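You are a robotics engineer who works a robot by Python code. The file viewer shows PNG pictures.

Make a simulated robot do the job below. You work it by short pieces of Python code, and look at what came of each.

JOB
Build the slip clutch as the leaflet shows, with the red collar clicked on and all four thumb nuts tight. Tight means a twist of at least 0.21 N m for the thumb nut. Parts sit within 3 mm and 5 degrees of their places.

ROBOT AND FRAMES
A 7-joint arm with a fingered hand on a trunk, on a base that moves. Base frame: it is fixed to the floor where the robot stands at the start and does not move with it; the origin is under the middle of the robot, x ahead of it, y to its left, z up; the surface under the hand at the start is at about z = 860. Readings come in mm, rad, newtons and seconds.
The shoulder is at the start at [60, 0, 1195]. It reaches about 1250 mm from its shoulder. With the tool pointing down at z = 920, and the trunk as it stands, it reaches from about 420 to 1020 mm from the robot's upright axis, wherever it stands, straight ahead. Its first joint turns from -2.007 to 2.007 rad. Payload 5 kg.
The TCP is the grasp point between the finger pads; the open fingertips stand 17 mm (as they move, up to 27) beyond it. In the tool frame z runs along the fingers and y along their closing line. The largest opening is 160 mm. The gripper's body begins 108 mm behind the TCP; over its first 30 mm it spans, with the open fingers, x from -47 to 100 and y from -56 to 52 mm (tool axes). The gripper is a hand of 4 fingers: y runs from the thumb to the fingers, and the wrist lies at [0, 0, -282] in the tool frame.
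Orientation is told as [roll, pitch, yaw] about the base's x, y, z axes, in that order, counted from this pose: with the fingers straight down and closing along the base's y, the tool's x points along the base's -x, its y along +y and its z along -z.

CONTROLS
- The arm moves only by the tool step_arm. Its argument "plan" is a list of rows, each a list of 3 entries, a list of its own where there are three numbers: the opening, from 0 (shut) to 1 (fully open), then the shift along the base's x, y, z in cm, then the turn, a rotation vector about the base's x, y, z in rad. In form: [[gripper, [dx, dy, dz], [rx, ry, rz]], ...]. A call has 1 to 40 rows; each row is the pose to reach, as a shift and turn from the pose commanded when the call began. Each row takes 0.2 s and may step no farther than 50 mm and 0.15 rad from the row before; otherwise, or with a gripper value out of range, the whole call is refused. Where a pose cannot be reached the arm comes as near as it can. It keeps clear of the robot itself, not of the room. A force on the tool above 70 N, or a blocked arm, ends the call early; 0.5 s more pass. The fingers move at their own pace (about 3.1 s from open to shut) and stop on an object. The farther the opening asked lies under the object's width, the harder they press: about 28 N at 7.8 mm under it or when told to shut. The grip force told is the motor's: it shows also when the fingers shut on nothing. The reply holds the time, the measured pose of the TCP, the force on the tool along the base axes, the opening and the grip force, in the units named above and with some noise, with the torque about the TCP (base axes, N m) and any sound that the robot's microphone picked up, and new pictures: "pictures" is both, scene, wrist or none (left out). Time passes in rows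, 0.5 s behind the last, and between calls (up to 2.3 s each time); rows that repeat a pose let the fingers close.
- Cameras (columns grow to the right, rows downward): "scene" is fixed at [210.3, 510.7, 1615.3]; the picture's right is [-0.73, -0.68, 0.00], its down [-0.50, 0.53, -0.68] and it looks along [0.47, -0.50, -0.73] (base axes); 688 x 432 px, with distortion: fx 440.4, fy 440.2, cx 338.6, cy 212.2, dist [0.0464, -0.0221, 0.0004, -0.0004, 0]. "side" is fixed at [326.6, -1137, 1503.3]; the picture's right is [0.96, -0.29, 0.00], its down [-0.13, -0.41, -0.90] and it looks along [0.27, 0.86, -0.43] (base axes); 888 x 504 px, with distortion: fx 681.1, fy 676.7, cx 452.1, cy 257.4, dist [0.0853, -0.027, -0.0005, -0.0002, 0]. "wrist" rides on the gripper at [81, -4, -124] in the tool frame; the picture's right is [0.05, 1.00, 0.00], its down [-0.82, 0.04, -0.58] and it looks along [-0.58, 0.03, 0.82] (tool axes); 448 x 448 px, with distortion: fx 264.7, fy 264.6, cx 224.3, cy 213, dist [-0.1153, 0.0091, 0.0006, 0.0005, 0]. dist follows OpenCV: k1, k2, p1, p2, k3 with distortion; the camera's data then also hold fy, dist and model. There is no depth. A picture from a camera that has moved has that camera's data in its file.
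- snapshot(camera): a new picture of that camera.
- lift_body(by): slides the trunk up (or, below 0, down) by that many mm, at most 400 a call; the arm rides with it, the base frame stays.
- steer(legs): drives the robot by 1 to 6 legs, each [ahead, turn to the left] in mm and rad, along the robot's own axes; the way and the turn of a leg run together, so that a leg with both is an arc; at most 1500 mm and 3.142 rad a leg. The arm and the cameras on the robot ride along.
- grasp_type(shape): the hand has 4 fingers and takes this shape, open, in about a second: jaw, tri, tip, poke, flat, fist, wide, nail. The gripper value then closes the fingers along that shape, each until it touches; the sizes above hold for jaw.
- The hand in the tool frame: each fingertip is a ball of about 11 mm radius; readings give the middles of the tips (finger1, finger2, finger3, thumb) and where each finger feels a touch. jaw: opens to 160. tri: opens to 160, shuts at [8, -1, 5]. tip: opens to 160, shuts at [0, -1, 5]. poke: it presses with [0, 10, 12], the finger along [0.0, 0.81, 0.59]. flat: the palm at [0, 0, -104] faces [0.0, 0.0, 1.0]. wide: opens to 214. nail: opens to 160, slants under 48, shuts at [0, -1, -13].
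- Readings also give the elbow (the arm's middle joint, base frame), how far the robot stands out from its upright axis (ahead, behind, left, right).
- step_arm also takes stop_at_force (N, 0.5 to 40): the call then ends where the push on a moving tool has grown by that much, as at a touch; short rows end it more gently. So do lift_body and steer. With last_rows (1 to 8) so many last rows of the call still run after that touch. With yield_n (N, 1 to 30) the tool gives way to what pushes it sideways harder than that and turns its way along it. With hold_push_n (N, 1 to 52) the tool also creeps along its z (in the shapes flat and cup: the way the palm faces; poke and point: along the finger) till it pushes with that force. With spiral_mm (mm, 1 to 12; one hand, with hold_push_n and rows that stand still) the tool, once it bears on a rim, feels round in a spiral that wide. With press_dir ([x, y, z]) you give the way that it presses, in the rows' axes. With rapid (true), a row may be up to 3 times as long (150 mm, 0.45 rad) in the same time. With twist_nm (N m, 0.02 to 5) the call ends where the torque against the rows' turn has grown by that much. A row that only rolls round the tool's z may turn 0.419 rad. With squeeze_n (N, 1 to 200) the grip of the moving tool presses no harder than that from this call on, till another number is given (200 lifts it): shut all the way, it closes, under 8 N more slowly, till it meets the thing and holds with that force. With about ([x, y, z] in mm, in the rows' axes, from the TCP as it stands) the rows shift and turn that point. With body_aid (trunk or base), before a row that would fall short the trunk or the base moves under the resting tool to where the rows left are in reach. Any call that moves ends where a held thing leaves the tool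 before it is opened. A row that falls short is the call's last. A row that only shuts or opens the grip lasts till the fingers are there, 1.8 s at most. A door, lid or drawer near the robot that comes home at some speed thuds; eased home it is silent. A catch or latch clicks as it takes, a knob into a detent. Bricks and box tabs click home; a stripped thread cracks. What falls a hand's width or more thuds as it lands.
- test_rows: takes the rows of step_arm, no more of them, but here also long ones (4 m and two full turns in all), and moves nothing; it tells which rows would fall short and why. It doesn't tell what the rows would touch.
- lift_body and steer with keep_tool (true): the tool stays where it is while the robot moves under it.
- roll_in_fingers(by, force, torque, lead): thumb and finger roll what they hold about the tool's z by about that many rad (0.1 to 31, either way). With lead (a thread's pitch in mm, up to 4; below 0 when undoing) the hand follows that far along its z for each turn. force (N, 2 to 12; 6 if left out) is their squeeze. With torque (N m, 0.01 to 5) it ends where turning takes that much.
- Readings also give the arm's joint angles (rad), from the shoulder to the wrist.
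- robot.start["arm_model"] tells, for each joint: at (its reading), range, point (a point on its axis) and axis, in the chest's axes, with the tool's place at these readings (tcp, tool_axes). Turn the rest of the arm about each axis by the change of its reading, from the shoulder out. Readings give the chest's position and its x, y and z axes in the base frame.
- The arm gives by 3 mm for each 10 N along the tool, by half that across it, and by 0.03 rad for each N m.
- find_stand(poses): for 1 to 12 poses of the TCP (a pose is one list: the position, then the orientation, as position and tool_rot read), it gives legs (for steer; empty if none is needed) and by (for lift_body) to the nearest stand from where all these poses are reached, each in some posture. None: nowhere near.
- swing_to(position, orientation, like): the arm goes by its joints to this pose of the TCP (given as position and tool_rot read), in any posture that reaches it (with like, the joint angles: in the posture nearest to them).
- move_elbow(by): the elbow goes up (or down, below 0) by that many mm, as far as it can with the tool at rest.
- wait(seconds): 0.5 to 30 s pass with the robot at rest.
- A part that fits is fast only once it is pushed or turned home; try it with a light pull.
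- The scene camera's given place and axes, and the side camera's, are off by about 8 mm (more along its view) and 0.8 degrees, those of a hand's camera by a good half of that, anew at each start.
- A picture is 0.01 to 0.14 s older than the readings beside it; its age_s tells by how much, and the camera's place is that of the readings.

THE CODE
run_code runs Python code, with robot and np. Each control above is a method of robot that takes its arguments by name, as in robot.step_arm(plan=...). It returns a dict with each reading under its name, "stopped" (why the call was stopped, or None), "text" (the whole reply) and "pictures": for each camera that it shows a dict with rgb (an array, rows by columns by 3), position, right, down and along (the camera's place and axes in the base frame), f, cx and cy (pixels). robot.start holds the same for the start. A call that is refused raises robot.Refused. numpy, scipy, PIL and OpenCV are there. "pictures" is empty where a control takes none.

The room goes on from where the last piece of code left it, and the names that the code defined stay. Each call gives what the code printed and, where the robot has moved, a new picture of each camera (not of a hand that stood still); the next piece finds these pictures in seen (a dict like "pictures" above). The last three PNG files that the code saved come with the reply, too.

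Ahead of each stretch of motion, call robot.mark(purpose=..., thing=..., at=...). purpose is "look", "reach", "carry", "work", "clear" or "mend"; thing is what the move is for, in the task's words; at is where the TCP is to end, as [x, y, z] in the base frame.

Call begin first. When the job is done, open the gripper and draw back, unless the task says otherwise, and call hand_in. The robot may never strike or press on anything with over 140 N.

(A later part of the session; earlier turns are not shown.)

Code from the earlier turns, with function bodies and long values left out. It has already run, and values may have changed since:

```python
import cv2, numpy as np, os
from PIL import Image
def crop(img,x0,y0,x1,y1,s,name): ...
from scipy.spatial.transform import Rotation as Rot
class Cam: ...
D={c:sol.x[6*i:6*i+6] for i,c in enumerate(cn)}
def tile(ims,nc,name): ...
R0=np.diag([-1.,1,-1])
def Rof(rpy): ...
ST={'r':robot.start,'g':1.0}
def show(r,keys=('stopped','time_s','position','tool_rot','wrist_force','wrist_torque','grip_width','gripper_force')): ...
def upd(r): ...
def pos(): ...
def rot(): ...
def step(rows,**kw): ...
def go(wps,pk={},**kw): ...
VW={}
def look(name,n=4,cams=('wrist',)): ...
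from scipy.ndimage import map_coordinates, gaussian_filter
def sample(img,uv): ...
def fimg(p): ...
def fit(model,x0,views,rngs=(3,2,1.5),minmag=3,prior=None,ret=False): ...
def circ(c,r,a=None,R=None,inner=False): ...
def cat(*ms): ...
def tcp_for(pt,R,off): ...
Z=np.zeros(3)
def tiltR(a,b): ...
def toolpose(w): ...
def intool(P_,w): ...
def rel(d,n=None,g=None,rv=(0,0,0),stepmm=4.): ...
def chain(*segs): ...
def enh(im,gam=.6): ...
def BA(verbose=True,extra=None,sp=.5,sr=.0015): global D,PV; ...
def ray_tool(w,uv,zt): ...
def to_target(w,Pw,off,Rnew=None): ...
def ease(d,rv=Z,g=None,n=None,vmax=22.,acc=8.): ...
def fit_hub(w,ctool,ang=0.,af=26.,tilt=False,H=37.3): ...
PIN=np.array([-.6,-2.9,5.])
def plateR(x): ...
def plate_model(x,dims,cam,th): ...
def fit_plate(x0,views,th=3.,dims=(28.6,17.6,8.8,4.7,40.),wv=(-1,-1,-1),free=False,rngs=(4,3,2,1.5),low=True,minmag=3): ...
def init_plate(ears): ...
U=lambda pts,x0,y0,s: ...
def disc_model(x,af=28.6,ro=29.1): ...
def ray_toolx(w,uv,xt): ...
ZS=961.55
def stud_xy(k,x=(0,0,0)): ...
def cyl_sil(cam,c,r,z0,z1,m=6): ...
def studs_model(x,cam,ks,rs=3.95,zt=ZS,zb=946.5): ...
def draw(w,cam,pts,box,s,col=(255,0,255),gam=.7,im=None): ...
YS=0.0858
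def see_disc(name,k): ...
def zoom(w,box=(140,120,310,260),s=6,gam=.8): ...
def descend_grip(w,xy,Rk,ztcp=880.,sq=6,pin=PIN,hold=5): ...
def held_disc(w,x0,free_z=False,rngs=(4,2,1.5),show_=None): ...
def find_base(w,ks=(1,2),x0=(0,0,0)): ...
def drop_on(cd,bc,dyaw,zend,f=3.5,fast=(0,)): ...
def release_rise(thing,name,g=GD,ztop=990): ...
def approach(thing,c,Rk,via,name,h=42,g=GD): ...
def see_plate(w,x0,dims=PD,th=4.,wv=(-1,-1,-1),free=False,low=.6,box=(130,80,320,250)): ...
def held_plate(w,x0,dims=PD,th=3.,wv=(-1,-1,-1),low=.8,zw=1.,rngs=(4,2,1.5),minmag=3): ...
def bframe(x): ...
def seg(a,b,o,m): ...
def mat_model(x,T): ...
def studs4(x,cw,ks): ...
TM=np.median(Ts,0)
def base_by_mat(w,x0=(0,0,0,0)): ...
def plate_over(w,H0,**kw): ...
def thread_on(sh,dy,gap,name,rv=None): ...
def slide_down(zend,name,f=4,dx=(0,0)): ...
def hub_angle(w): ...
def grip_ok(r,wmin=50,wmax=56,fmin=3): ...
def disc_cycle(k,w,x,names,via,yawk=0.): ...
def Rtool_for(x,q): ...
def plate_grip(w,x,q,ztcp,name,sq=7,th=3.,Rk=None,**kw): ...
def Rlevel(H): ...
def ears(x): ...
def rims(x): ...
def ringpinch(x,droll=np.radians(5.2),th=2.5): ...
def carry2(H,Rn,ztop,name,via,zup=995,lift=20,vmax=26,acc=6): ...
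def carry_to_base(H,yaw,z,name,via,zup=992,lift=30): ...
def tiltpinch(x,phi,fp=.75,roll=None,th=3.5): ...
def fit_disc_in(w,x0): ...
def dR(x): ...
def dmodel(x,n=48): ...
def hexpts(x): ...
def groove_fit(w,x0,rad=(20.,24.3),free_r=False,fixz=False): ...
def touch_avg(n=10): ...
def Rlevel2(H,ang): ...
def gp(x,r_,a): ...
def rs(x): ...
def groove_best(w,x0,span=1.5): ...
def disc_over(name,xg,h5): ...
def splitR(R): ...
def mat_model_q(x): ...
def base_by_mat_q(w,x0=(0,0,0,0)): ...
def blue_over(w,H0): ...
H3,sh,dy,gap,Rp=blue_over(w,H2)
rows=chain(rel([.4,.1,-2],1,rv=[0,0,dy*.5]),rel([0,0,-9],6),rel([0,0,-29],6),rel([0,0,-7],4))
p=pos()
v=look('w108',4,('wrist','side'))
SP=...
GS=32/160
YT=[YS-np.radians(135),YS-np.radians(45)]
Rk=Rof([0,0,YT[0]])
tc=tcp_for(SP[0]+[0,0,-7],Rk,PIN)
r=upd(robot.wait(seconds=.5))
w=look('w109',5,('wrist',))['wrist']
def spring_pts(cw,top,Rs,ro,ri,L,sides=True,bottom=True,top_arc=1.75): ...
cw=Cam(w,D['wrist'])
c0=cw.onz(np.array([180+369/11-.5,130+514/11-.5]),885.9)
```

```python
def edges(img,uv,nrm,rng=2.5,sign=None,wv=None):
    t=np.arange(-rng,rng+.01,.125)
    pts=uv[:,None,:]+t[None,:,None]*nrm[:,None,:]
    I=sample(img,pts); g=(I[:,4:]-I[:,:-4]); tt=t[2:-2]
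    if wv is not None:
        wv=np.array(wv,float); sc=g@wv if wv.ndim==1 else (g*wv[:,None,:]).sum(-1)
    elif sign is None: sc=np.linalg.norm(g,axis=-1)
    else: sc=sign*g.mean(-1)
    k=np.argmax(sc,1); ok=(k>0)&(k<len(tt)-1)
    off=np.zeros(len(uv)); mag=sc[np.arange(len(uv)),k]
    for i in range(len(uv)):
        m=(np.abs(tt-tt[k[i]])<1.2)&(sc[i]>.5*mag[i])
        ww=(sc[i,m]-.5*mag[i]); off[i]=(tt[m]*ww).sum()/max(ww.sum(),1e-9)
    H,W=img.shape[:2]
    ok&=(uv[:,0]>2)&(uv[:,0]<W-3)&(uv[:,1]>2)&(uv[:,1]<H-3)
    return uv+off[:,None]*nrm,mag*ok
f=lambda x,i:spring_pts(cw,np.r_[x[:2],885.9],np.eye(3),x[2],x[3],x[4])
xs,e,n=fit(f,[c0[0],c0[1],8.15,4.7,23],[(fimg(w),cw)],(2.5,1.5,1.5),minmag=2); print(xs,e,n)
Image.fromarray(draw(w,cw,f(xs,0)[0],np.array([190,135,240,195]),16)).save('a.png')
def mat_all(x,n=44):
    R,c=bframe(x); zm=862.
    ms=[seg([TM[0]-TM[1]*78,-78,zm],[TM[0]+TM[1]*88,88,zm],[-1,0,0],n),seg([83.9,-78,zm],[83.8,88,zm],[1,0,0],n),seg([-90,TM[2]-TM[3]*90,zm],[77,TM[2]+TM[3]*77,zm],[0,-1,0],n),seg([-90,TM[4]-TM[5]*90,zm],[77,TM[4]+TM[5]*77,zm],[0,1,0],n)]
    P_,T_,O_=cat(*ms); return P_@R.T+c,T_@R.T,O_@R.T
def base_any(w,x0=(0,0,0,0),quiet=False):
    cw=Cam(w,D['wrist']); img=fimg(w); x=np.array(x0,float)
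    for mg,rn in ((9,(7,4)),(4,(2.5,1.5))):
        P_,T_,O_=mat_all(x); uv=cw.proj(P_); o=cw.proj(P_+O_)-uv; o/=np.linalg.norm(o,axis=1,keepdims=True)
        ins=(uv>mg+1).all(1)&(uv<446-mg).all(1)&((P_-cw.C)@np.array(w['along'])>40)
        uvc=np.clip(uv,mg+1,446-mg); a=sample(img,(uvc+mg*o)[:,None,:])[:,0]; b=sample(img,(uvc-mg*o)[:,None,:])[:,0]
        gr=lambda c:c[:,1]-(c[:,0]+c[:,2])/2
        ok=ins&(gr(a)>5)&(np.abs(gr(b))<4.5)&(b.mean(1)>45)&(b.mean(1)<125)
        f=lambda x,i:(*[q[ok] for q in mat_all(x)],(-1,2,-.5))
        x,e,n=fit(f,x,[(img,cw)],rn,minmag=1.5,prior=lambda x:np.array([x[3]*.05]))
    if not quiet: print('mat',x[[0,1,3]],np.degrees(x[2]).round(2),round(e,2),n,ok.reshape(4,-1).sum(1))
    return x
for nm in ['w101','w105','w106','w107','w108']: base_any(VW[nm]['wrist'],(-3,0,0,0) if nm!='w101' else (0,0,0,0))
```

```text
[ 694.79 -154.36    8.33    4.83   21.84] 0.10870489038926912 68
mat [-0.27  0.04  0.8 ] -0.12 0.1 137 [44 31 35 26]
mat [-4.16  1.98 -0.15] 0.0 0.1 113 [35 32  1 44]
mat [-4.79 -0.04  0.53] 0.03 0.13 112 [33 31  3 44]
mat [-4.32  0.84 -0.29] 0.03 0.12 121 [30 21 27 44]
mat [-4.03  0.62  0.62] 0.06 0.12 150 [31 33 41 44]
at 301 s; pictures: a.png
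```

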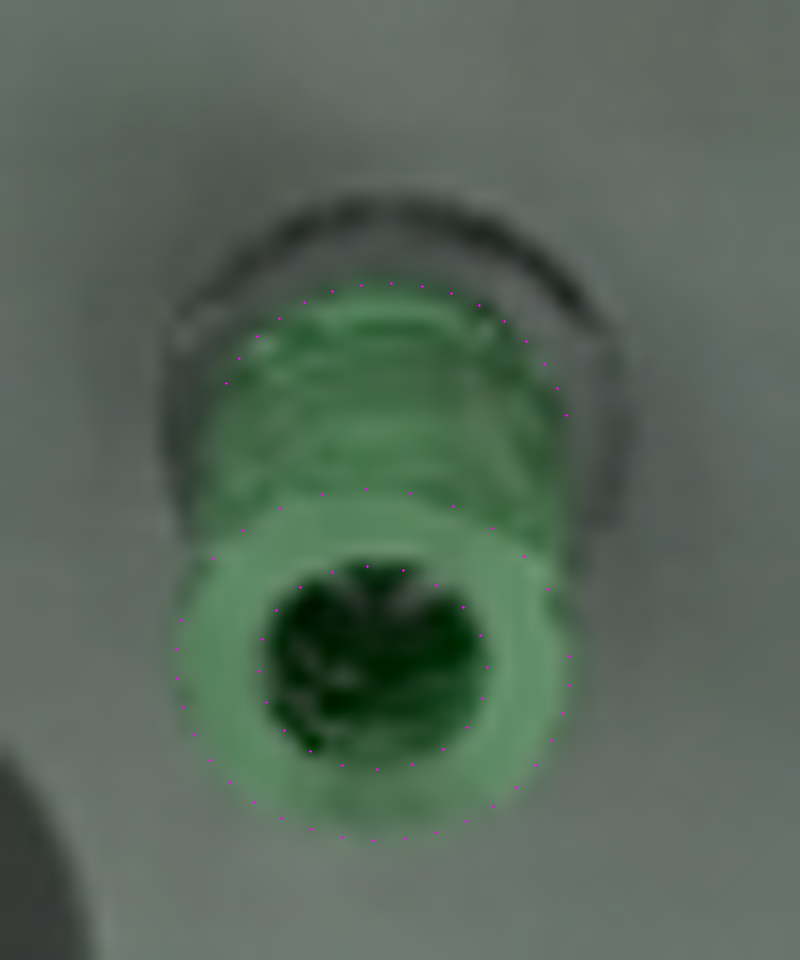

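```python
SD=(8.33,4.83,22.)
def see_spring(w,c0,z=885.9,save=True):
    cw=Cam(w,D['wrist']); f=lambda x,i:spring_pts(cw,np.r_[x[:2],z],np.eye(3),*SD)
    xs,e,n=fit(f,c0[:2],[(fimg(w),cw)],(3,2,1.5),minmag=2); print('spring',xs,round(e,2),n)
    uv=cw.proj(np.r_[xs,z][None])[0].astype(int)
    if save: Image.fromarray(draw(w,cw,f(xs,0)[0],np.array([uv[0]-35,uv[1]-45,uv[0]+35,uv[1]+25]),13)).save('a.png')
    return np.r_[xs,z]
def green_top(w,c0,rad=22):
    """dark bore of the spring nearest to the predicted place"""
    cw=Cam(w,D['wrist']); uv=cw.proj(np.array(c0)[None])[0]; im=gaussian_filter(w['rgb'].astype(np.float32),(1,1,0))
    G=im[...,1]-(im[...,0]+im[...,2])/2; L=im.mean(-1); s=np.linalg.norm(cw.proj(np.array(c0)[None]+np.array(w['right'])*1.)[0]-uv)
    a=np.linspace(0,2*np.pi,16,endpoint=False); best=None
    for du in range(-rad,rad+1):
        for dv in range(-rad,rad+1):
            q=np.round(uv+[du,dv]).astype(int); ring=np.round(q+np.c_[np.cos(a),.85*np.sin(a)]*6.5*s).astype(int); inn=np.round(q+np.c_[np.cos(a),.85*np.sin(a)]*3*s).astype(int)
            sc=G[ring[:,1],ring[:,0]].mean()*2+np.percentile(L[ring[:,1],ring[:,0]],25)-L[inn[:,1],inn[:,0]].mean()
            if best is None or sc>best[0]: best=(sc,q)
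    return cw.onz(best[1].astype(float),c0[2])
def held_spring(w,x0,zw=.5,tw=3.,save='a.png',bottom=True):
    p_,R_=toolpose(w); cw=Cam(w,D['wrist']); Rl=R_@R0
    def f(x,i): return spring_pts(cw,p_+R_@x[:3],Rl@Rot.from_rotvec([x[3],x[4],0]).as_matrix(),*SD,top_arc=1.1,bottom=bottom)
    x,e,n=fit(f,x0,[(fimg(w),cw)],(3,2,1.5),minmag=2,prior=lambda x:np.r_[(x[2]-x0[2])*zw,(x[3:5]-x0[3:5])*tw])
    Rs=Rl@Rot.from_rotvec([x[3],x[4],0]).as_matrix(); bot=p_+R_@x[:3]-Rs[:,2]*SD[2]
    print('held spring',x[:3],np.degrees(x[3:]),round(e,2),n,'bottom in tool',intool(bot,w))
    if save: Image.fromarray(draw(w,cw,f(x,0)[0],np.array([185,160,265,230]),13)).save(save)
    return x,bot,Rs,f(x,0)[0]
PINS=np.array([-.6,-2.8,-2.])   # spring's top centre in the tool frame
def spring_pick(w,top,Rk,names):
    p_,R_=toolpose(w); d,rv=to_target(w,top,PINS,Rk); print('move',d)
    r=step(ease(d,rv,acc=6,vmax=12)); show(r)
    w=look(names[0],4,('wrist',))['wrist']; p_,R_=toolpose(w)
    top2=see_spring(w,green_top(w,top,6)); e=intool(top2,w)-PINS; print('off',e)
    e[2]=0; d=R_@e
    rows=[]
    if abs(e[0])>.8 or abs(e[1])>1.2: rows+=[[ST['g'],d/10,Z]]
    else: d=np.zeros(3)
    r=step(rows+[[0,d/10,Z]]*5,squeeze_n=6); show(r); print(r['fingertips'],r.get('touch'))
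    w=look(names[1],4,('wrist',))['wrist']
    return r,w,held_spring(w,np.r_[PINS[:2],intool(top2,w)[2],0,0])
r,w,(Hs,bot,Rs,pts)=spring_pick(w,np.r_[xs[:2],885.9],Rk,['w110','w111'])
```

```text
move [ -6.25   3.08 -34.08]
{'stopped': None, 'time_s': 302.4, 'position': [696.9, -156.6, 883.4], 'tool_rot': [0.005, 0.001, -2.267], 'wrist_force': [-0.5, -0.7, 0.3], 'wrist_torque': [-0.03, 0.0, -0.03], 'grip_width': 31.9, 'gripper_force': 0.0}
spring [ 695.83 -154.77] 0.17 67
off [ 0.05 -0.28 -0.09]
{'stopped': None, 'time_s': 304.8, 'position': [697.0, -156.7, 882.9], 'tool_rot': [0.005, 0.001, -2.267], 'wrist_force': [0.8, 0.1, -1.0], 'wrist_torque': [-0.02, -0.02, 0.0], 'grip_width': 10.9, 'gripper_force': 6.2}
[[29.6, 95.3, 4.1], [-0.1, 15.0, 6.6], [-29.2, 98.5, 3.0], [-0.4, -18.5, 4.2]] [None, [1.0, 6.6, 5.7], None, [-1.1, -8.0, 3.8]]
held spring [-0.5  -2.42 -2.42] [-1.62 -0.33] 0.15 70 bottom in tool [-0.62 -3.05 19.57]
at 305 s; pictures: scene, wrist, side, a.png
```

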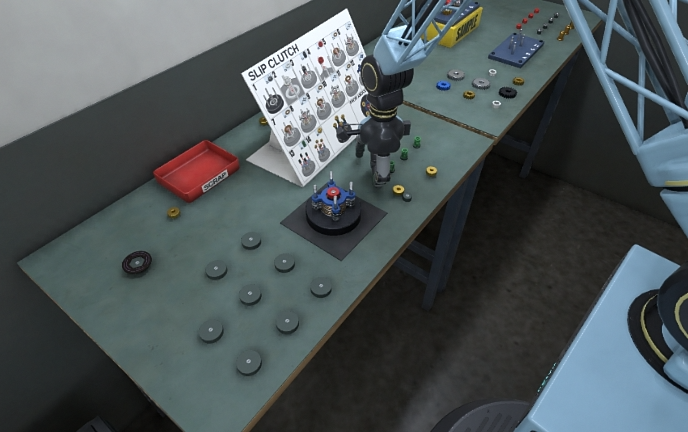

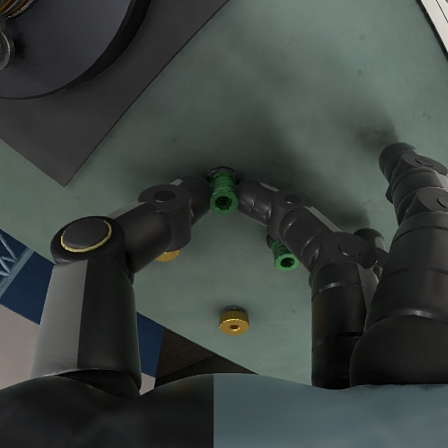

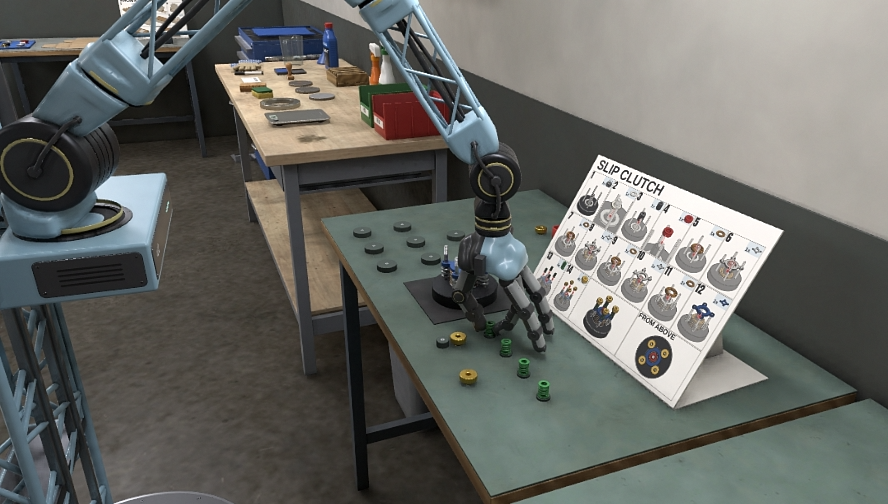

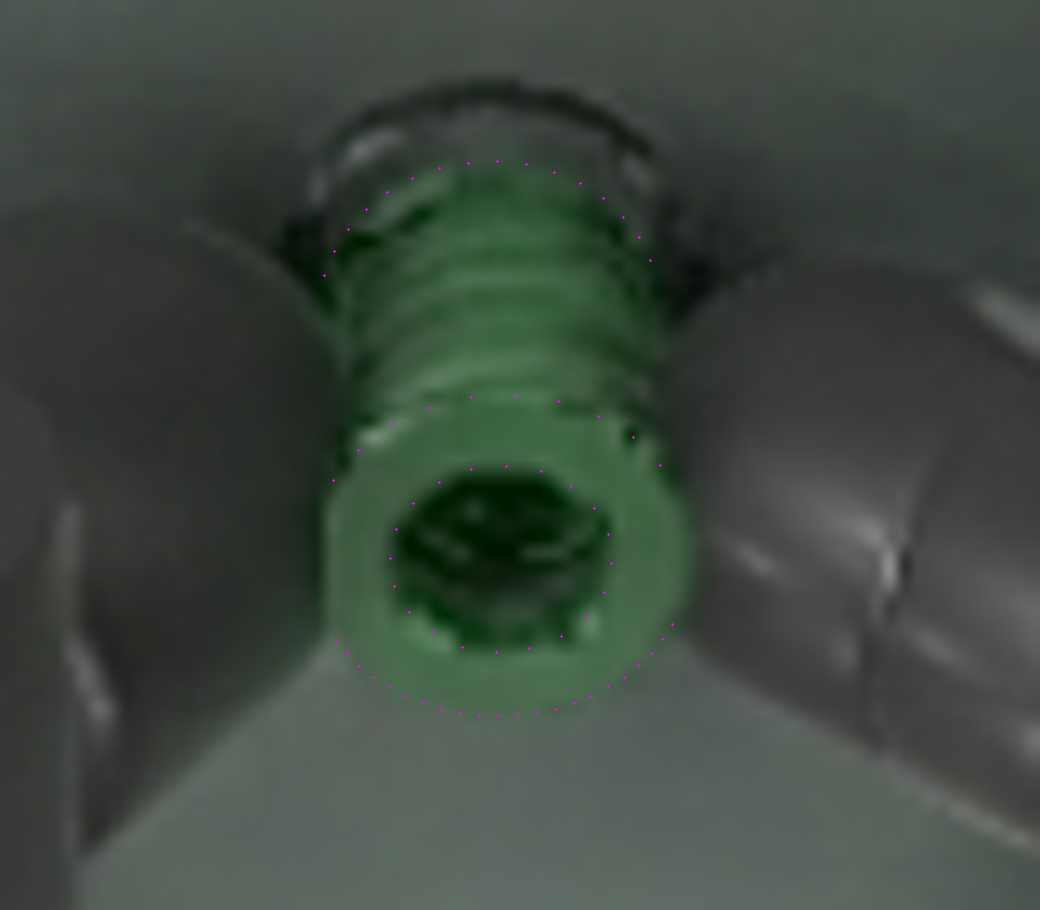

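```python
OFFY={0:np.array([-3.5,3.2]),1:np.array([-3.,-.5])}
def stud_fit(w,xb,ks):
    cw=Cam(w,D['wrist'])
    f=lambda x,i:(*studs_model(np.r_[x,xb[2]],cw,ks,4.0,ZS+xb[3],945.6+xb[3]),(-1,-1,-1))
    x,e,n=fit(f,xb[:2],[(fimg(w),cw)],(2.5,1.5)); print('studs',ks,x-xb[:2],round(e,2),n); return x
def spring_over(name,Hs,k,x0):
    v=look(name,5,('wrist','side')); w=v['wrist']; cw=Cam(w,D['wrist'])
    xb=base_any(w,np.r_[x0,0,0]); Hn,bot,Rs,pts=held_spring(w,Hs,zw=1.,tw=10.,save=None)
    stud_fit(w,xb,[j for j in range(4) if j!=k])
    s=stud_xy(k,xb); sh=s-bot[:2]; gap=bot[2]-ZS-xb[3]; p_,R_=toolpose(w); print('shift',sh,'in tool',(R_.T@np.r_[sh,0])[:2],'gap',round(gap,1),'axis',np.degrees(Rs[:2,2]))
    tops=np.concatenate([circ(np.r_[stud_xy(j,xb),z+xb[3]],r_,np.linspace(0,6.28,20))[0] for j in range(4) for z,r_ in ((ZS,3.4),(945.6,4),(926,4))])
    bx=np.array([150,80,300,230]); im=draw(w,cw,pts,bx,7); Image.fromarray(draw(w,cw,tops,bx,7,(0,255,255),im=im)).save('a.png')
    crop(v['side']['rgb'],425,205,510,305,9,'b.png')
    return Hn,sh,gap,xb
def spring_carry(Hs,w,k,iy):
    Rk=Rof([0,0,YT[iy]]); b=intool(held_bot,w); tg=np.r_[stud_xy(k)+OFFY[iy],ZS+5]-Rk@b; p=pos()
    robot.mark(purpose='carry',thing='green spring',at=[tg[0],tg[1],949])
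    r=go([(p+[0,0,30],None,0),([(p[0]+tg[0])/2,min(-85,tg[1]-45),998],Rk,0),([tg[0],tg[1],1000],Rk,0),(tg,Rk,0)],pk=dict(vmax=30,acc=7,blend=20))
    if r['stopped']: show(r); raise Exception(r['stopped'])
    r=upd(robot.wait(seconds=.5)); show(r); print(r.get('touch'))
held_bot=bot
spring_carry(Hs,w,0,0)
Hs2,sh,gap,xb=spring_over('w112',Hs,0,OFFY[0])
```

```text
{'stopped': None, 'time_s': 308.3, 'position': [724.2, 31.8, 986.2], 'tool_rot': [-0.001, 0.002, -2.271], 'wrist_force': [-0.4, -0.6, -1.0], 'wrist_torque': [0.01, 0.0, -0.01], 'grip_width': 10.2, 'gripper_force': 6.1}
[None, [-0.7, 7.3, 5.9], None, [0.7, -7.2, 4.4]]
mat [-4.17  3.63  0.07] -0.02 0.1 106 [22 19 20 44]
held spring [-0.56 -2.3  -2.28] [-3.45 -0.56] 0.14 68 bottom in tool [-0.78 -3.62 19.67]
studs [1, 2, 3] [0.94 0.53] 0.31 45
shift [ 0.45 -2.12] in tool [-1.32  1.71] gap 4.2 axis [ 2.94 -1.98]
at 308 s; pictures: scene, wrist, side, a.png, b.png
```

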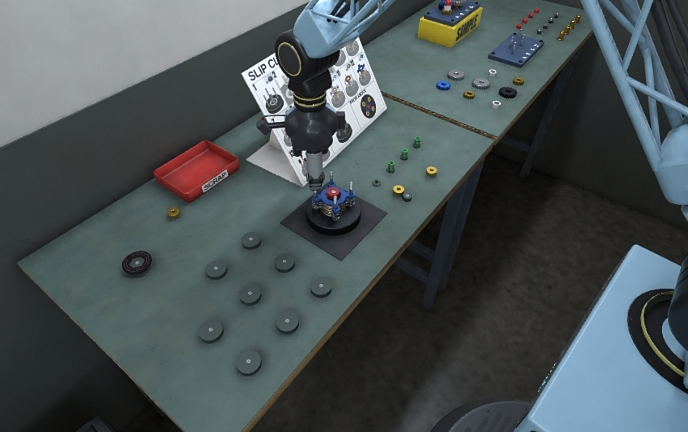

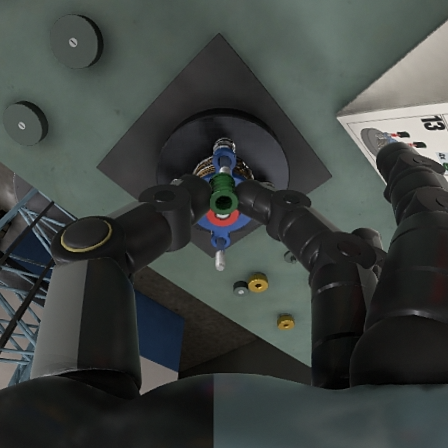

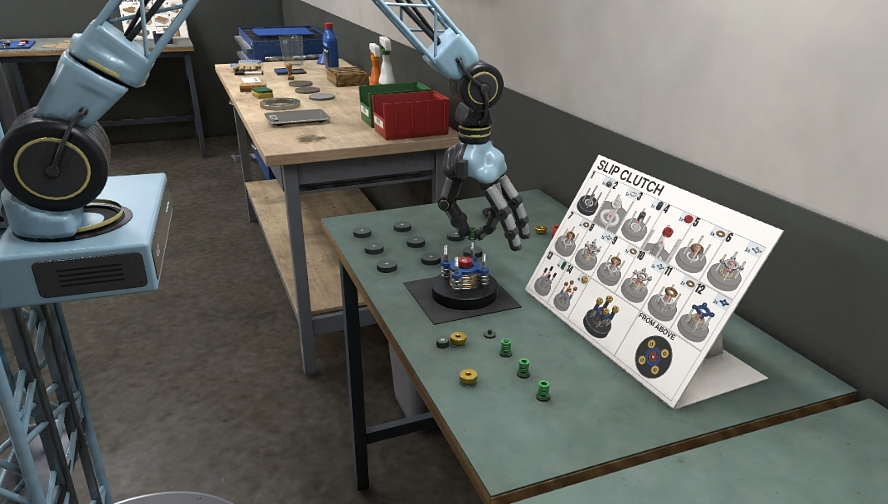

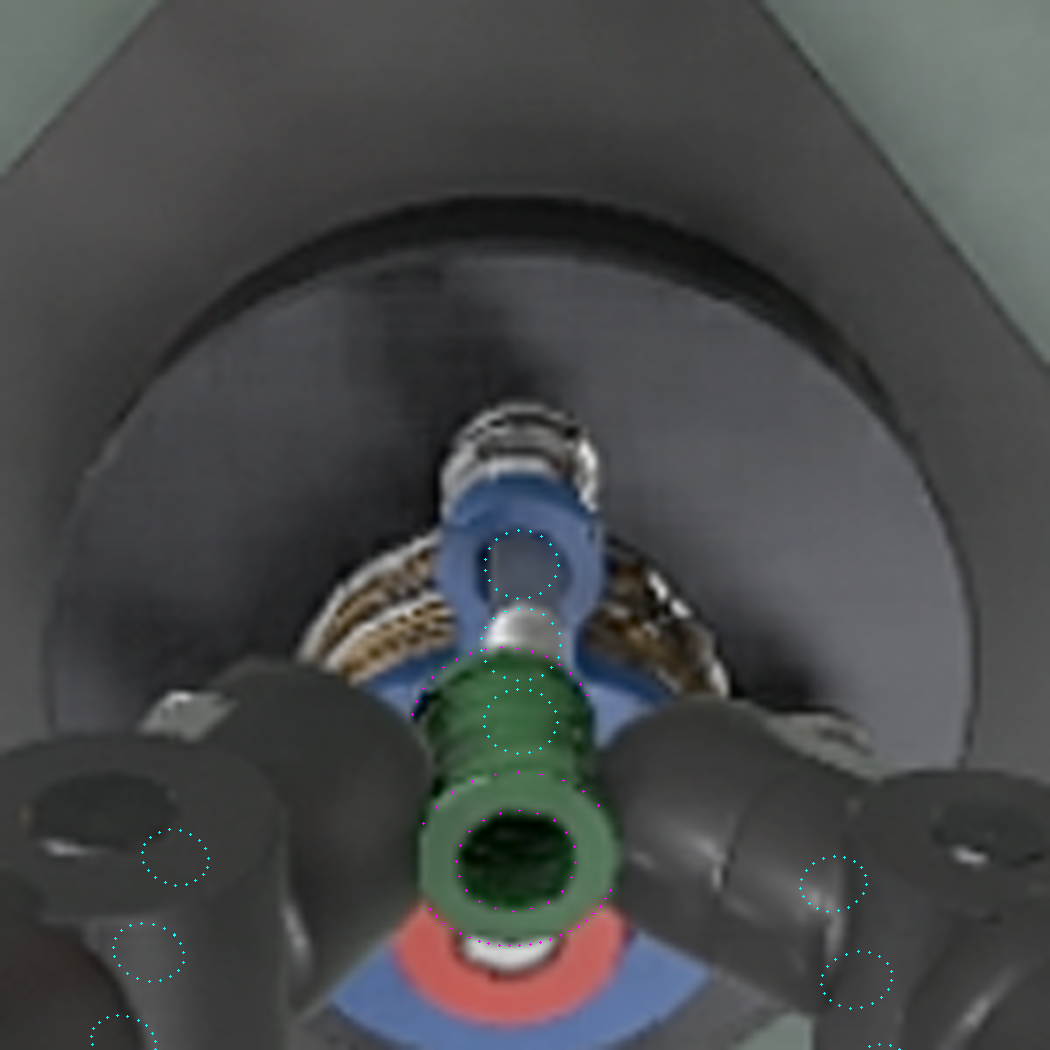

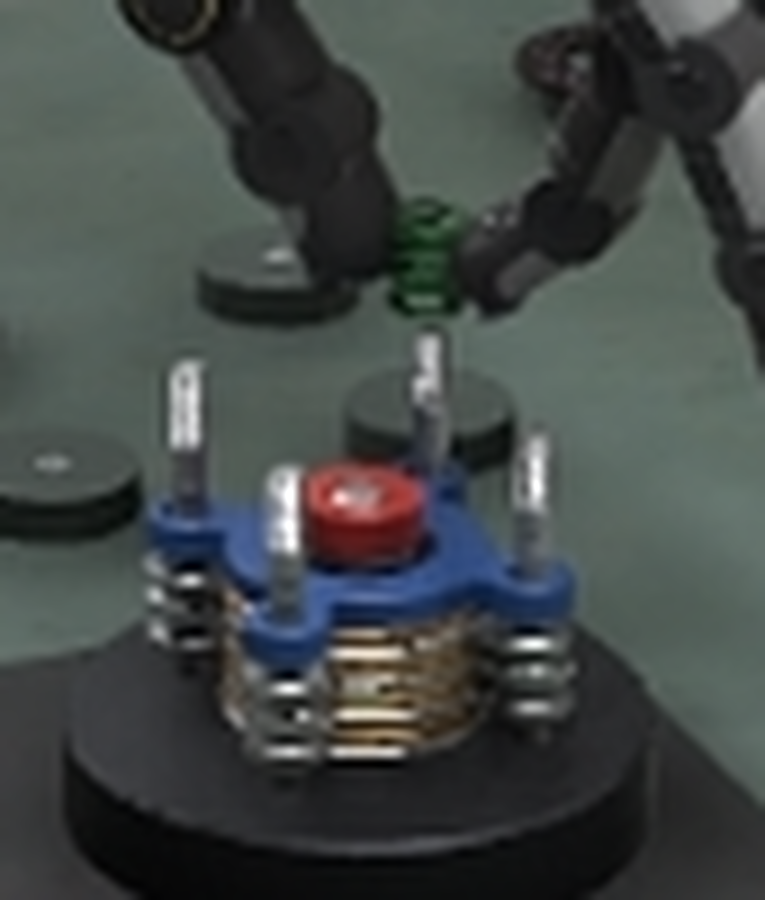

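```python
def spring_down(Hs2,sh,gap,name,wn):
    w=VW[wn]['wrist']; p_,R_=toolpose(w); Rs=R_@R0@Rot.from_rotvec([Hs2[3],Hs2[4],0]).as_matrix(); n=Rs[:,2]
    rv=np.array([n[1],-n[0],0])*.8; b=R_@Hs2[:3]-n*SD[2]; d=np.r_[sh,-(gap-1.8)]-np.r_[np.cross(rv,b)[:2],0]
    rows=chain(rel(d,2,rv=rv),rel([0,0,-6],4),rel([0,0,-27],6),rel([0,0,-3.5],2))
    r=step(rows,stop_at_force=3); show(r); print(r.get('touch'),r.get('heard'))
    v=look(name,3,('wrist','side')); Image.fromarray(zoom(v['wrist'],(165,120,285,260),7)).save('a.png'); crop(v['side']['rgb'],425,205,510,305,9,'b.png'); return r
r=spring_down(Hs2,sh+[.25,.25],gap,'w113','w112')
```

```text
{'stopped': None, 'time_s': 311.4, 'position': [726.2, 28.8, 947.3], 'tool_rot': [0.045, 0.002, -2.271], 'wrist_force': [-0.8, 1.7, 0.8], 'wrist_torque': [0.03, -0.04, 0.02], 'grip_width': 10.1, 'gripper_force': 6.1}
[None, [0.2, 6.8, 6.1], None, [-0.2, -7.1, 4.8]] None
at 311 s; pictures: scene, wrist, side, a.png, b.png
```

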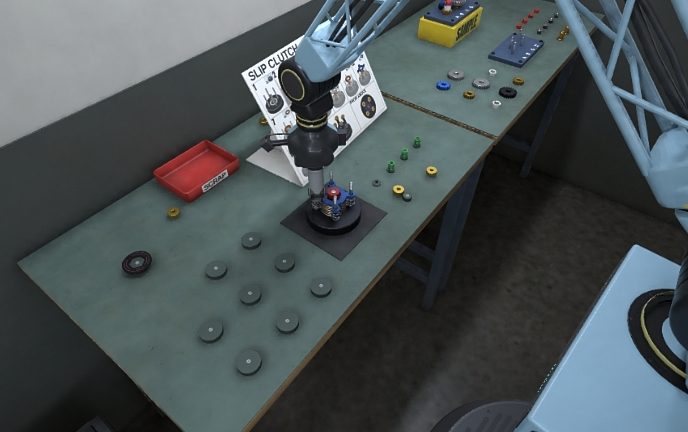

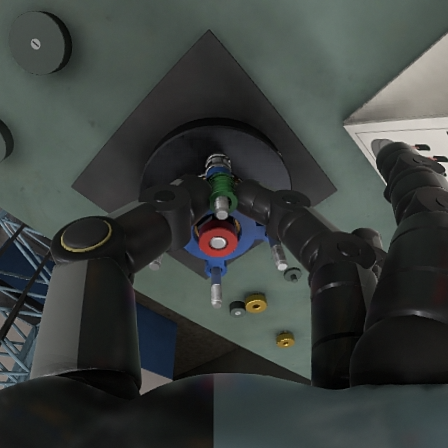

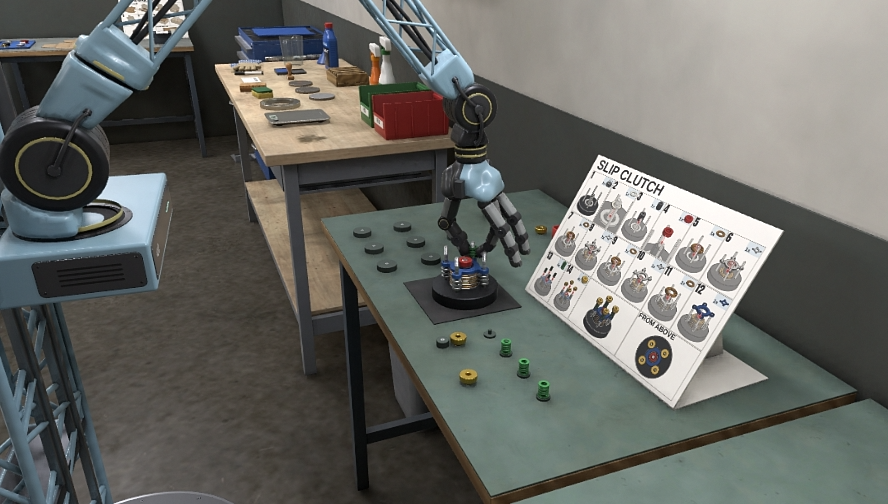

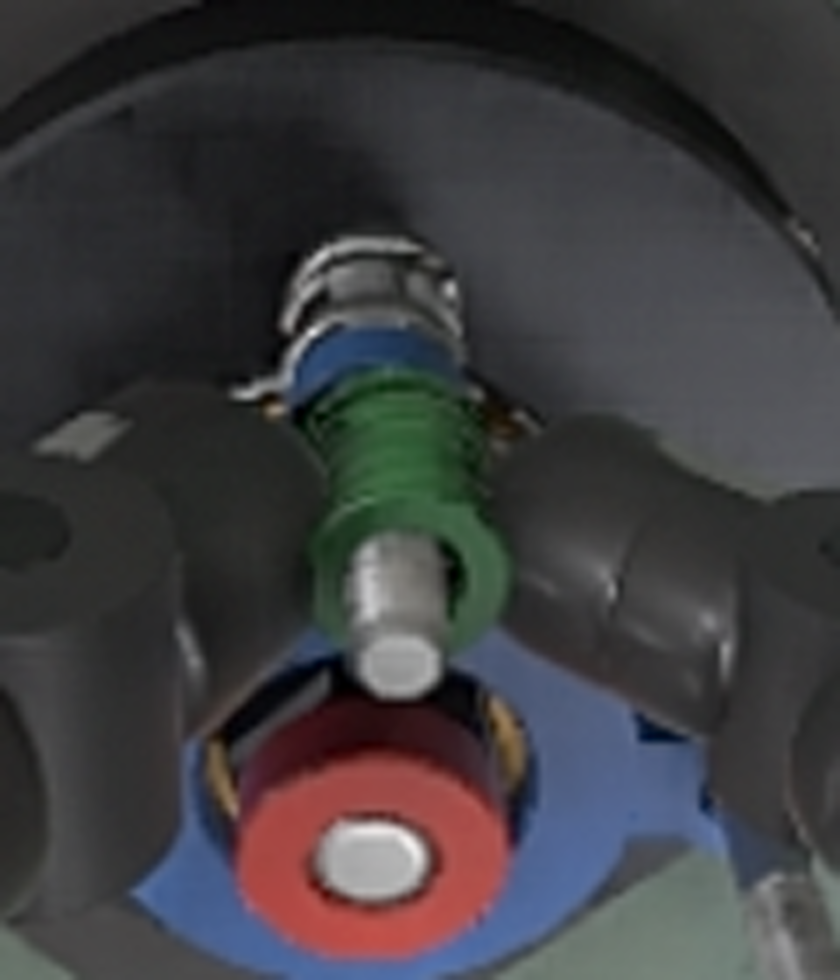

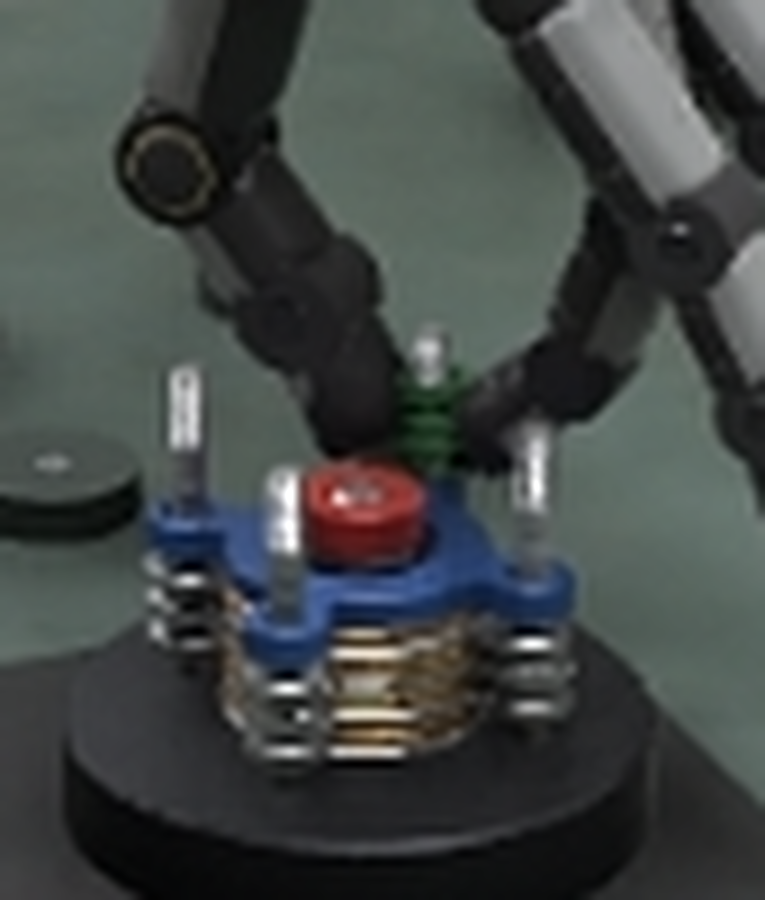

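```python
def spring_next(i,iy,names,k):
    global held_bot
    Rk=Rof([0,0,YT[iy]]); top=SP[i]+np.r_[OFFY[iy],0]; tc=tcp_for(top,Rk,PINS); p=pos()
    robot.mark(purpose='clear',thing='green spring',at=[p[0],p[1],990])
    r=step([[26/160,Z,Z],[GS,Z,Z]]+ease([0,0,24],g=GS,vmax=14,acc=7)[:-1]+[[GS,[0,0,3.2],Z]]); show(r); print(r.get('heard'))
    v=look(names[0],3,('wrist','side')); crop(v['side']['rgb'],425,205,510,305,7,'c.png')
    robot.mark(purpose='reach',thing='green spring',at=list(tc)); p=pos()
    r=go([([p[0],p[1]-10,995],None,GS),([(p[0]+tc[0])/2,-125,990],Rk,GS),(tc+[0,0,36],Rk,GS)],pk=dict(blend=40,vmax=40))
    r=upd(robot.wait(seconds=.5)); show(r)
    w=look(names[1],4,('wrist',))['wrist']; top=see_spring(w,green_top(w,top,12))
    r,w,(Hs,bot,Rs,pts)=spring_pick(w,top,Rk,names[2:4]); grip_ok(r,8,14)
    assert abs(Hs[0]-PINS[0])<1.5
    held_bot=bot; spring_carry(Hs,w,k,iy)
    return spring_over(names[4],Hs,k,OFFY[iy])
Hs2,sh,gap,xb=spring_next(1,0,['w114','w115','w116','w117','w118'],2)
```

```text
{'stopped': None, 'time_s': 314.1, 'position': [727.3, 30.2, 980.3], 'tool_rot': [0.047, 0.003, -2.272], 'wrist_force': [-0.6, 1.1, -0.5], 'wrist_torque': [0.02, 0.05, -0.02], 'grip_width': 31.0, 'gripper_force': 0.1}
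None
{'stopped': None, 'time_s': 316.9, 'position': [702.4, -219.6, 920.2], 'tool_rot': [0.001, 0.0, -2.275], 'wrist_force': [-0.5, -0.4, -0.8], 'wrist_torque': [0.0, 0.02, -0.01], 'grip_width': 31.0, 'gripper_force': 0.1}
spring [ 701.05 -218.85] 0.18 68
move [  1.13  -0.72 -34.74]
{'stopped': None, 'time_s': 318.0, 'position': [702.7, -220.9, 883.7], 'tool_rot': [-0.003, -0.001, -2.265], 'wrist_force': [0.4, -0.9, -0.6], 'wrist_torque': [-0.01, 0.02, 0.02], 'grip_width': 31.0, 'gripper_force': 0.1}
spring [ 702.34 -219.28] 0.18 67
off [ 0.82 -0.01 -0.6 ]
{'stopped': None, 'time_s': 320.7, 'position': [702.8, -220.9, 884.1], 'tool_rot': [-0.001, -0.001, -2.265], 'wrist_force': [0.5, 0.9, 0.3], 'wrist_torque': [-0.01, 0.03, 0.02], 'grip_width': 12.0, 'gripper_force': 5.9}
[[30.2, 99.0, 3.4], [0.2, 16.2, 6.8], [-30.1, 97.9, 4.6], [-0.1, -17.7, 4.0]] [None, [1.0, 7.5, 6.2], None, [-1.0, -7.9, 4.1]]
held spring [-0.23 -1.92 -2.36] [-1.92 -0.62] 0.14 71 bottom in tool [-0.47 -2.66 19.63]
{'stopped': None, 'time_s': 324.0, 'position': [675.5, -31.9, 986.2], 'tool_rot': [-0.005, 0.0, -2.273], 'wrist_force': [0.5, 0.3, -0.3], 'wrist_torque': [0.02, -0.02, -0.01], 'grip_width': 12.0, 'gripper_force': 6.0}
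[None, [1.8, 8.3, 5.8], None, [-1.3, -7.7, 4.3]]
mat [-3.7   3.31 -0.72] 0.11 0.08 104 [32 24 25 22]
held spring [-0.2  -1.97 -2.42] [-1.32 -0.25] 0.16 70 bottom in tool [-0.3  -2.47 19.58]
code50:7: RuntimeWarning: invalid value encountered in sqrt
  o=s*n*np.sqrt(1-(r/dist)**2)-v*r/dist
studs [0, 1, 3] [ 0.75 -0.15] 0.15 59
shift [-2.12  1.02] in tool [-0.59 -2.28] gap 4.8 axis [ 1.38 -0.9 ]
at 324 s; pictures: scene, wrist, side, c.png, a.png, b.png
```

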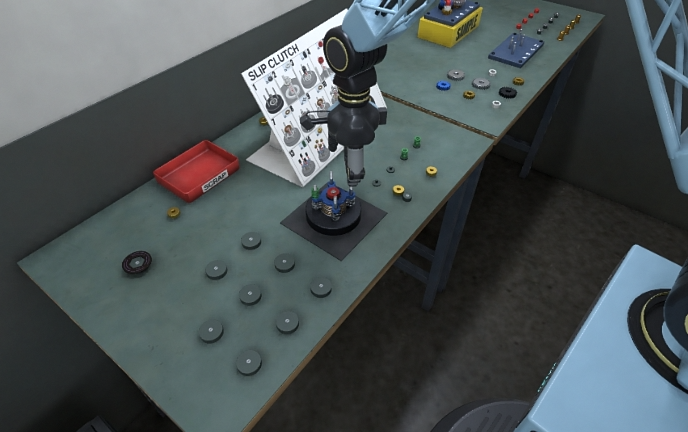

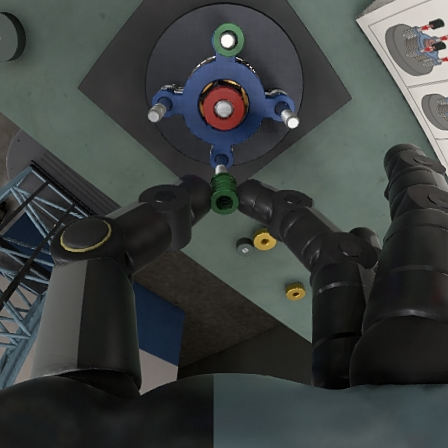

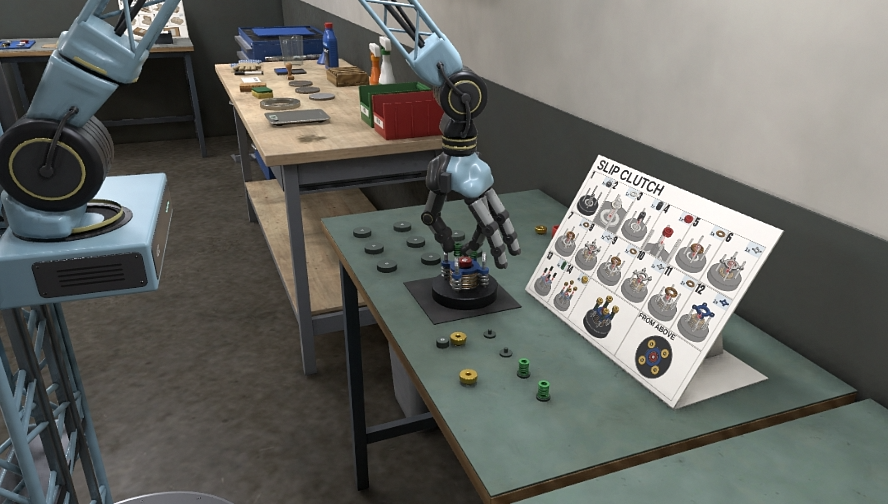

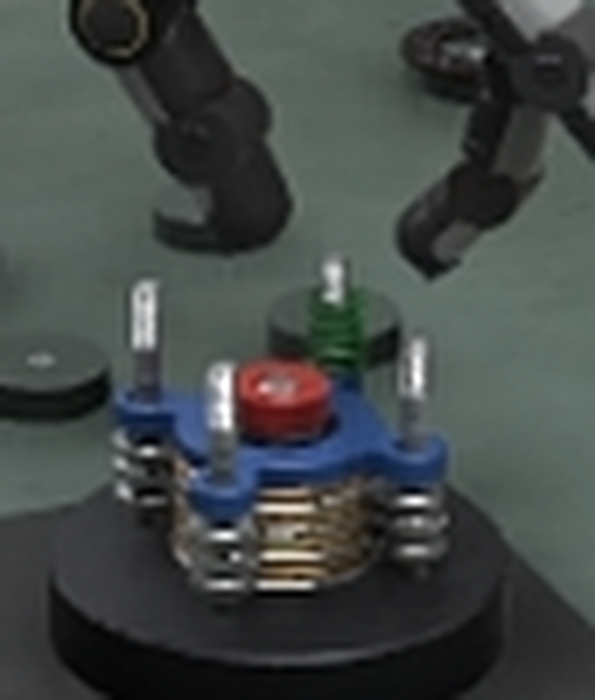

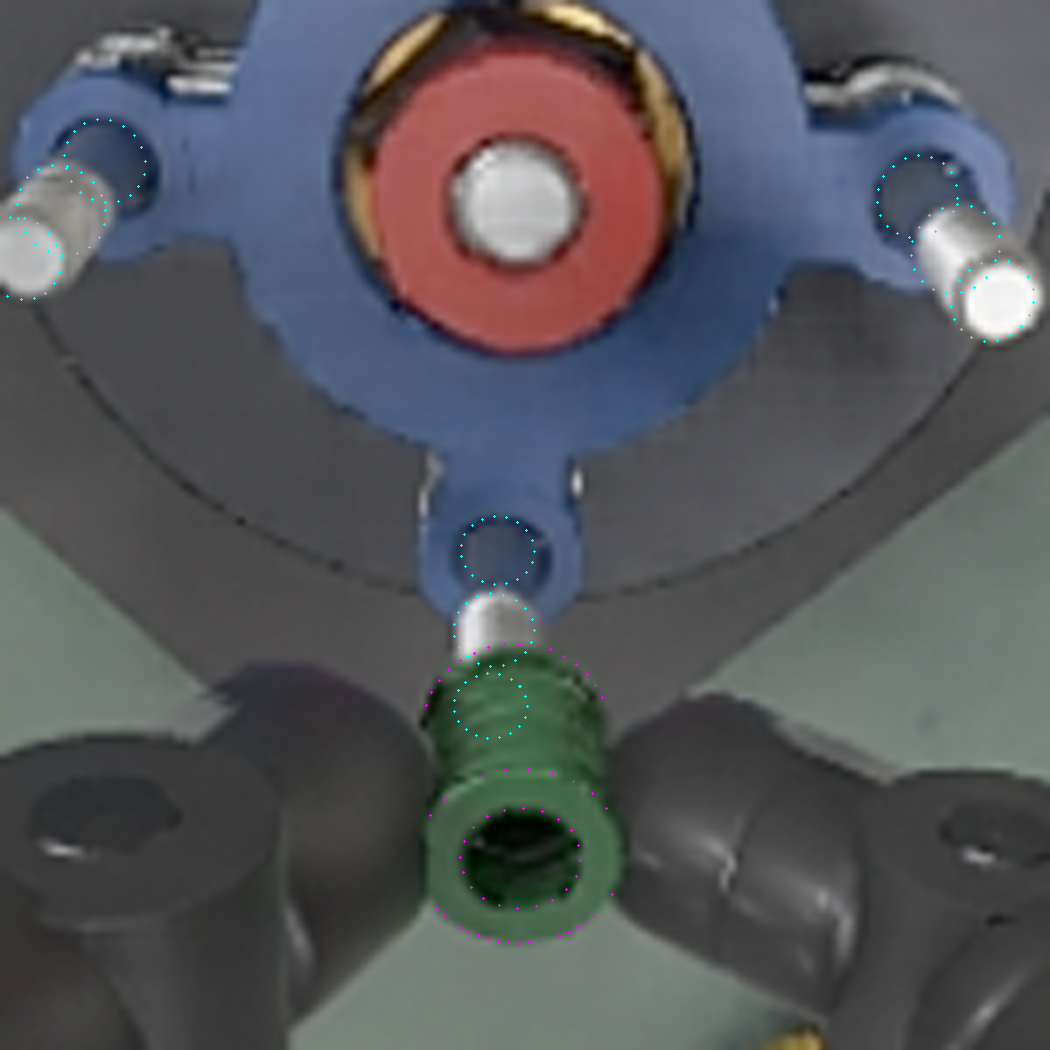

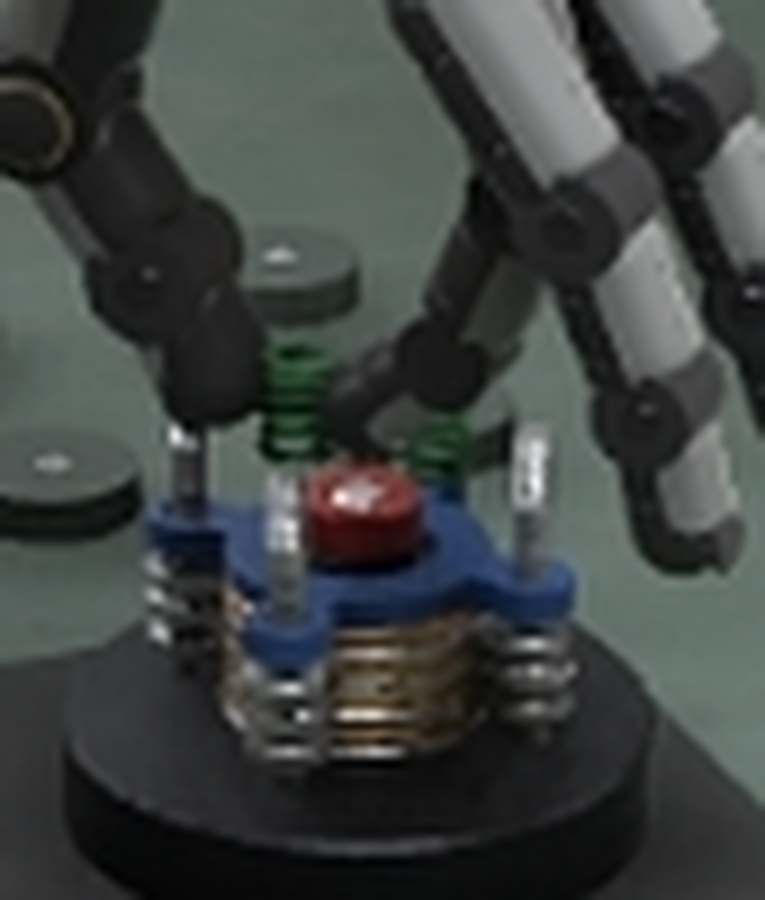

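```python
r=spring_down(Hs2,sh+[.4,-.05],gap,'w119','w118')
```

```text
{'stopped': None, 'time_s': 327.1, 'position': [674.1, -30.0, 947.4], 'tool_rot': [0.018, 0.006, -2.275], 'wrist_force': [-0.1, -0.7, 0.5], 'wrist_torque': [0.0, -0.01, 0.01], 'grip_width': 12.1, 'gripper_force': 6.1}
[None, [0.5, 7.7, 5.7], None, [-0.9, -6.5, 4.1]] None
at 327 s; pictures: scene, wrist, side, a.png, b.png
```

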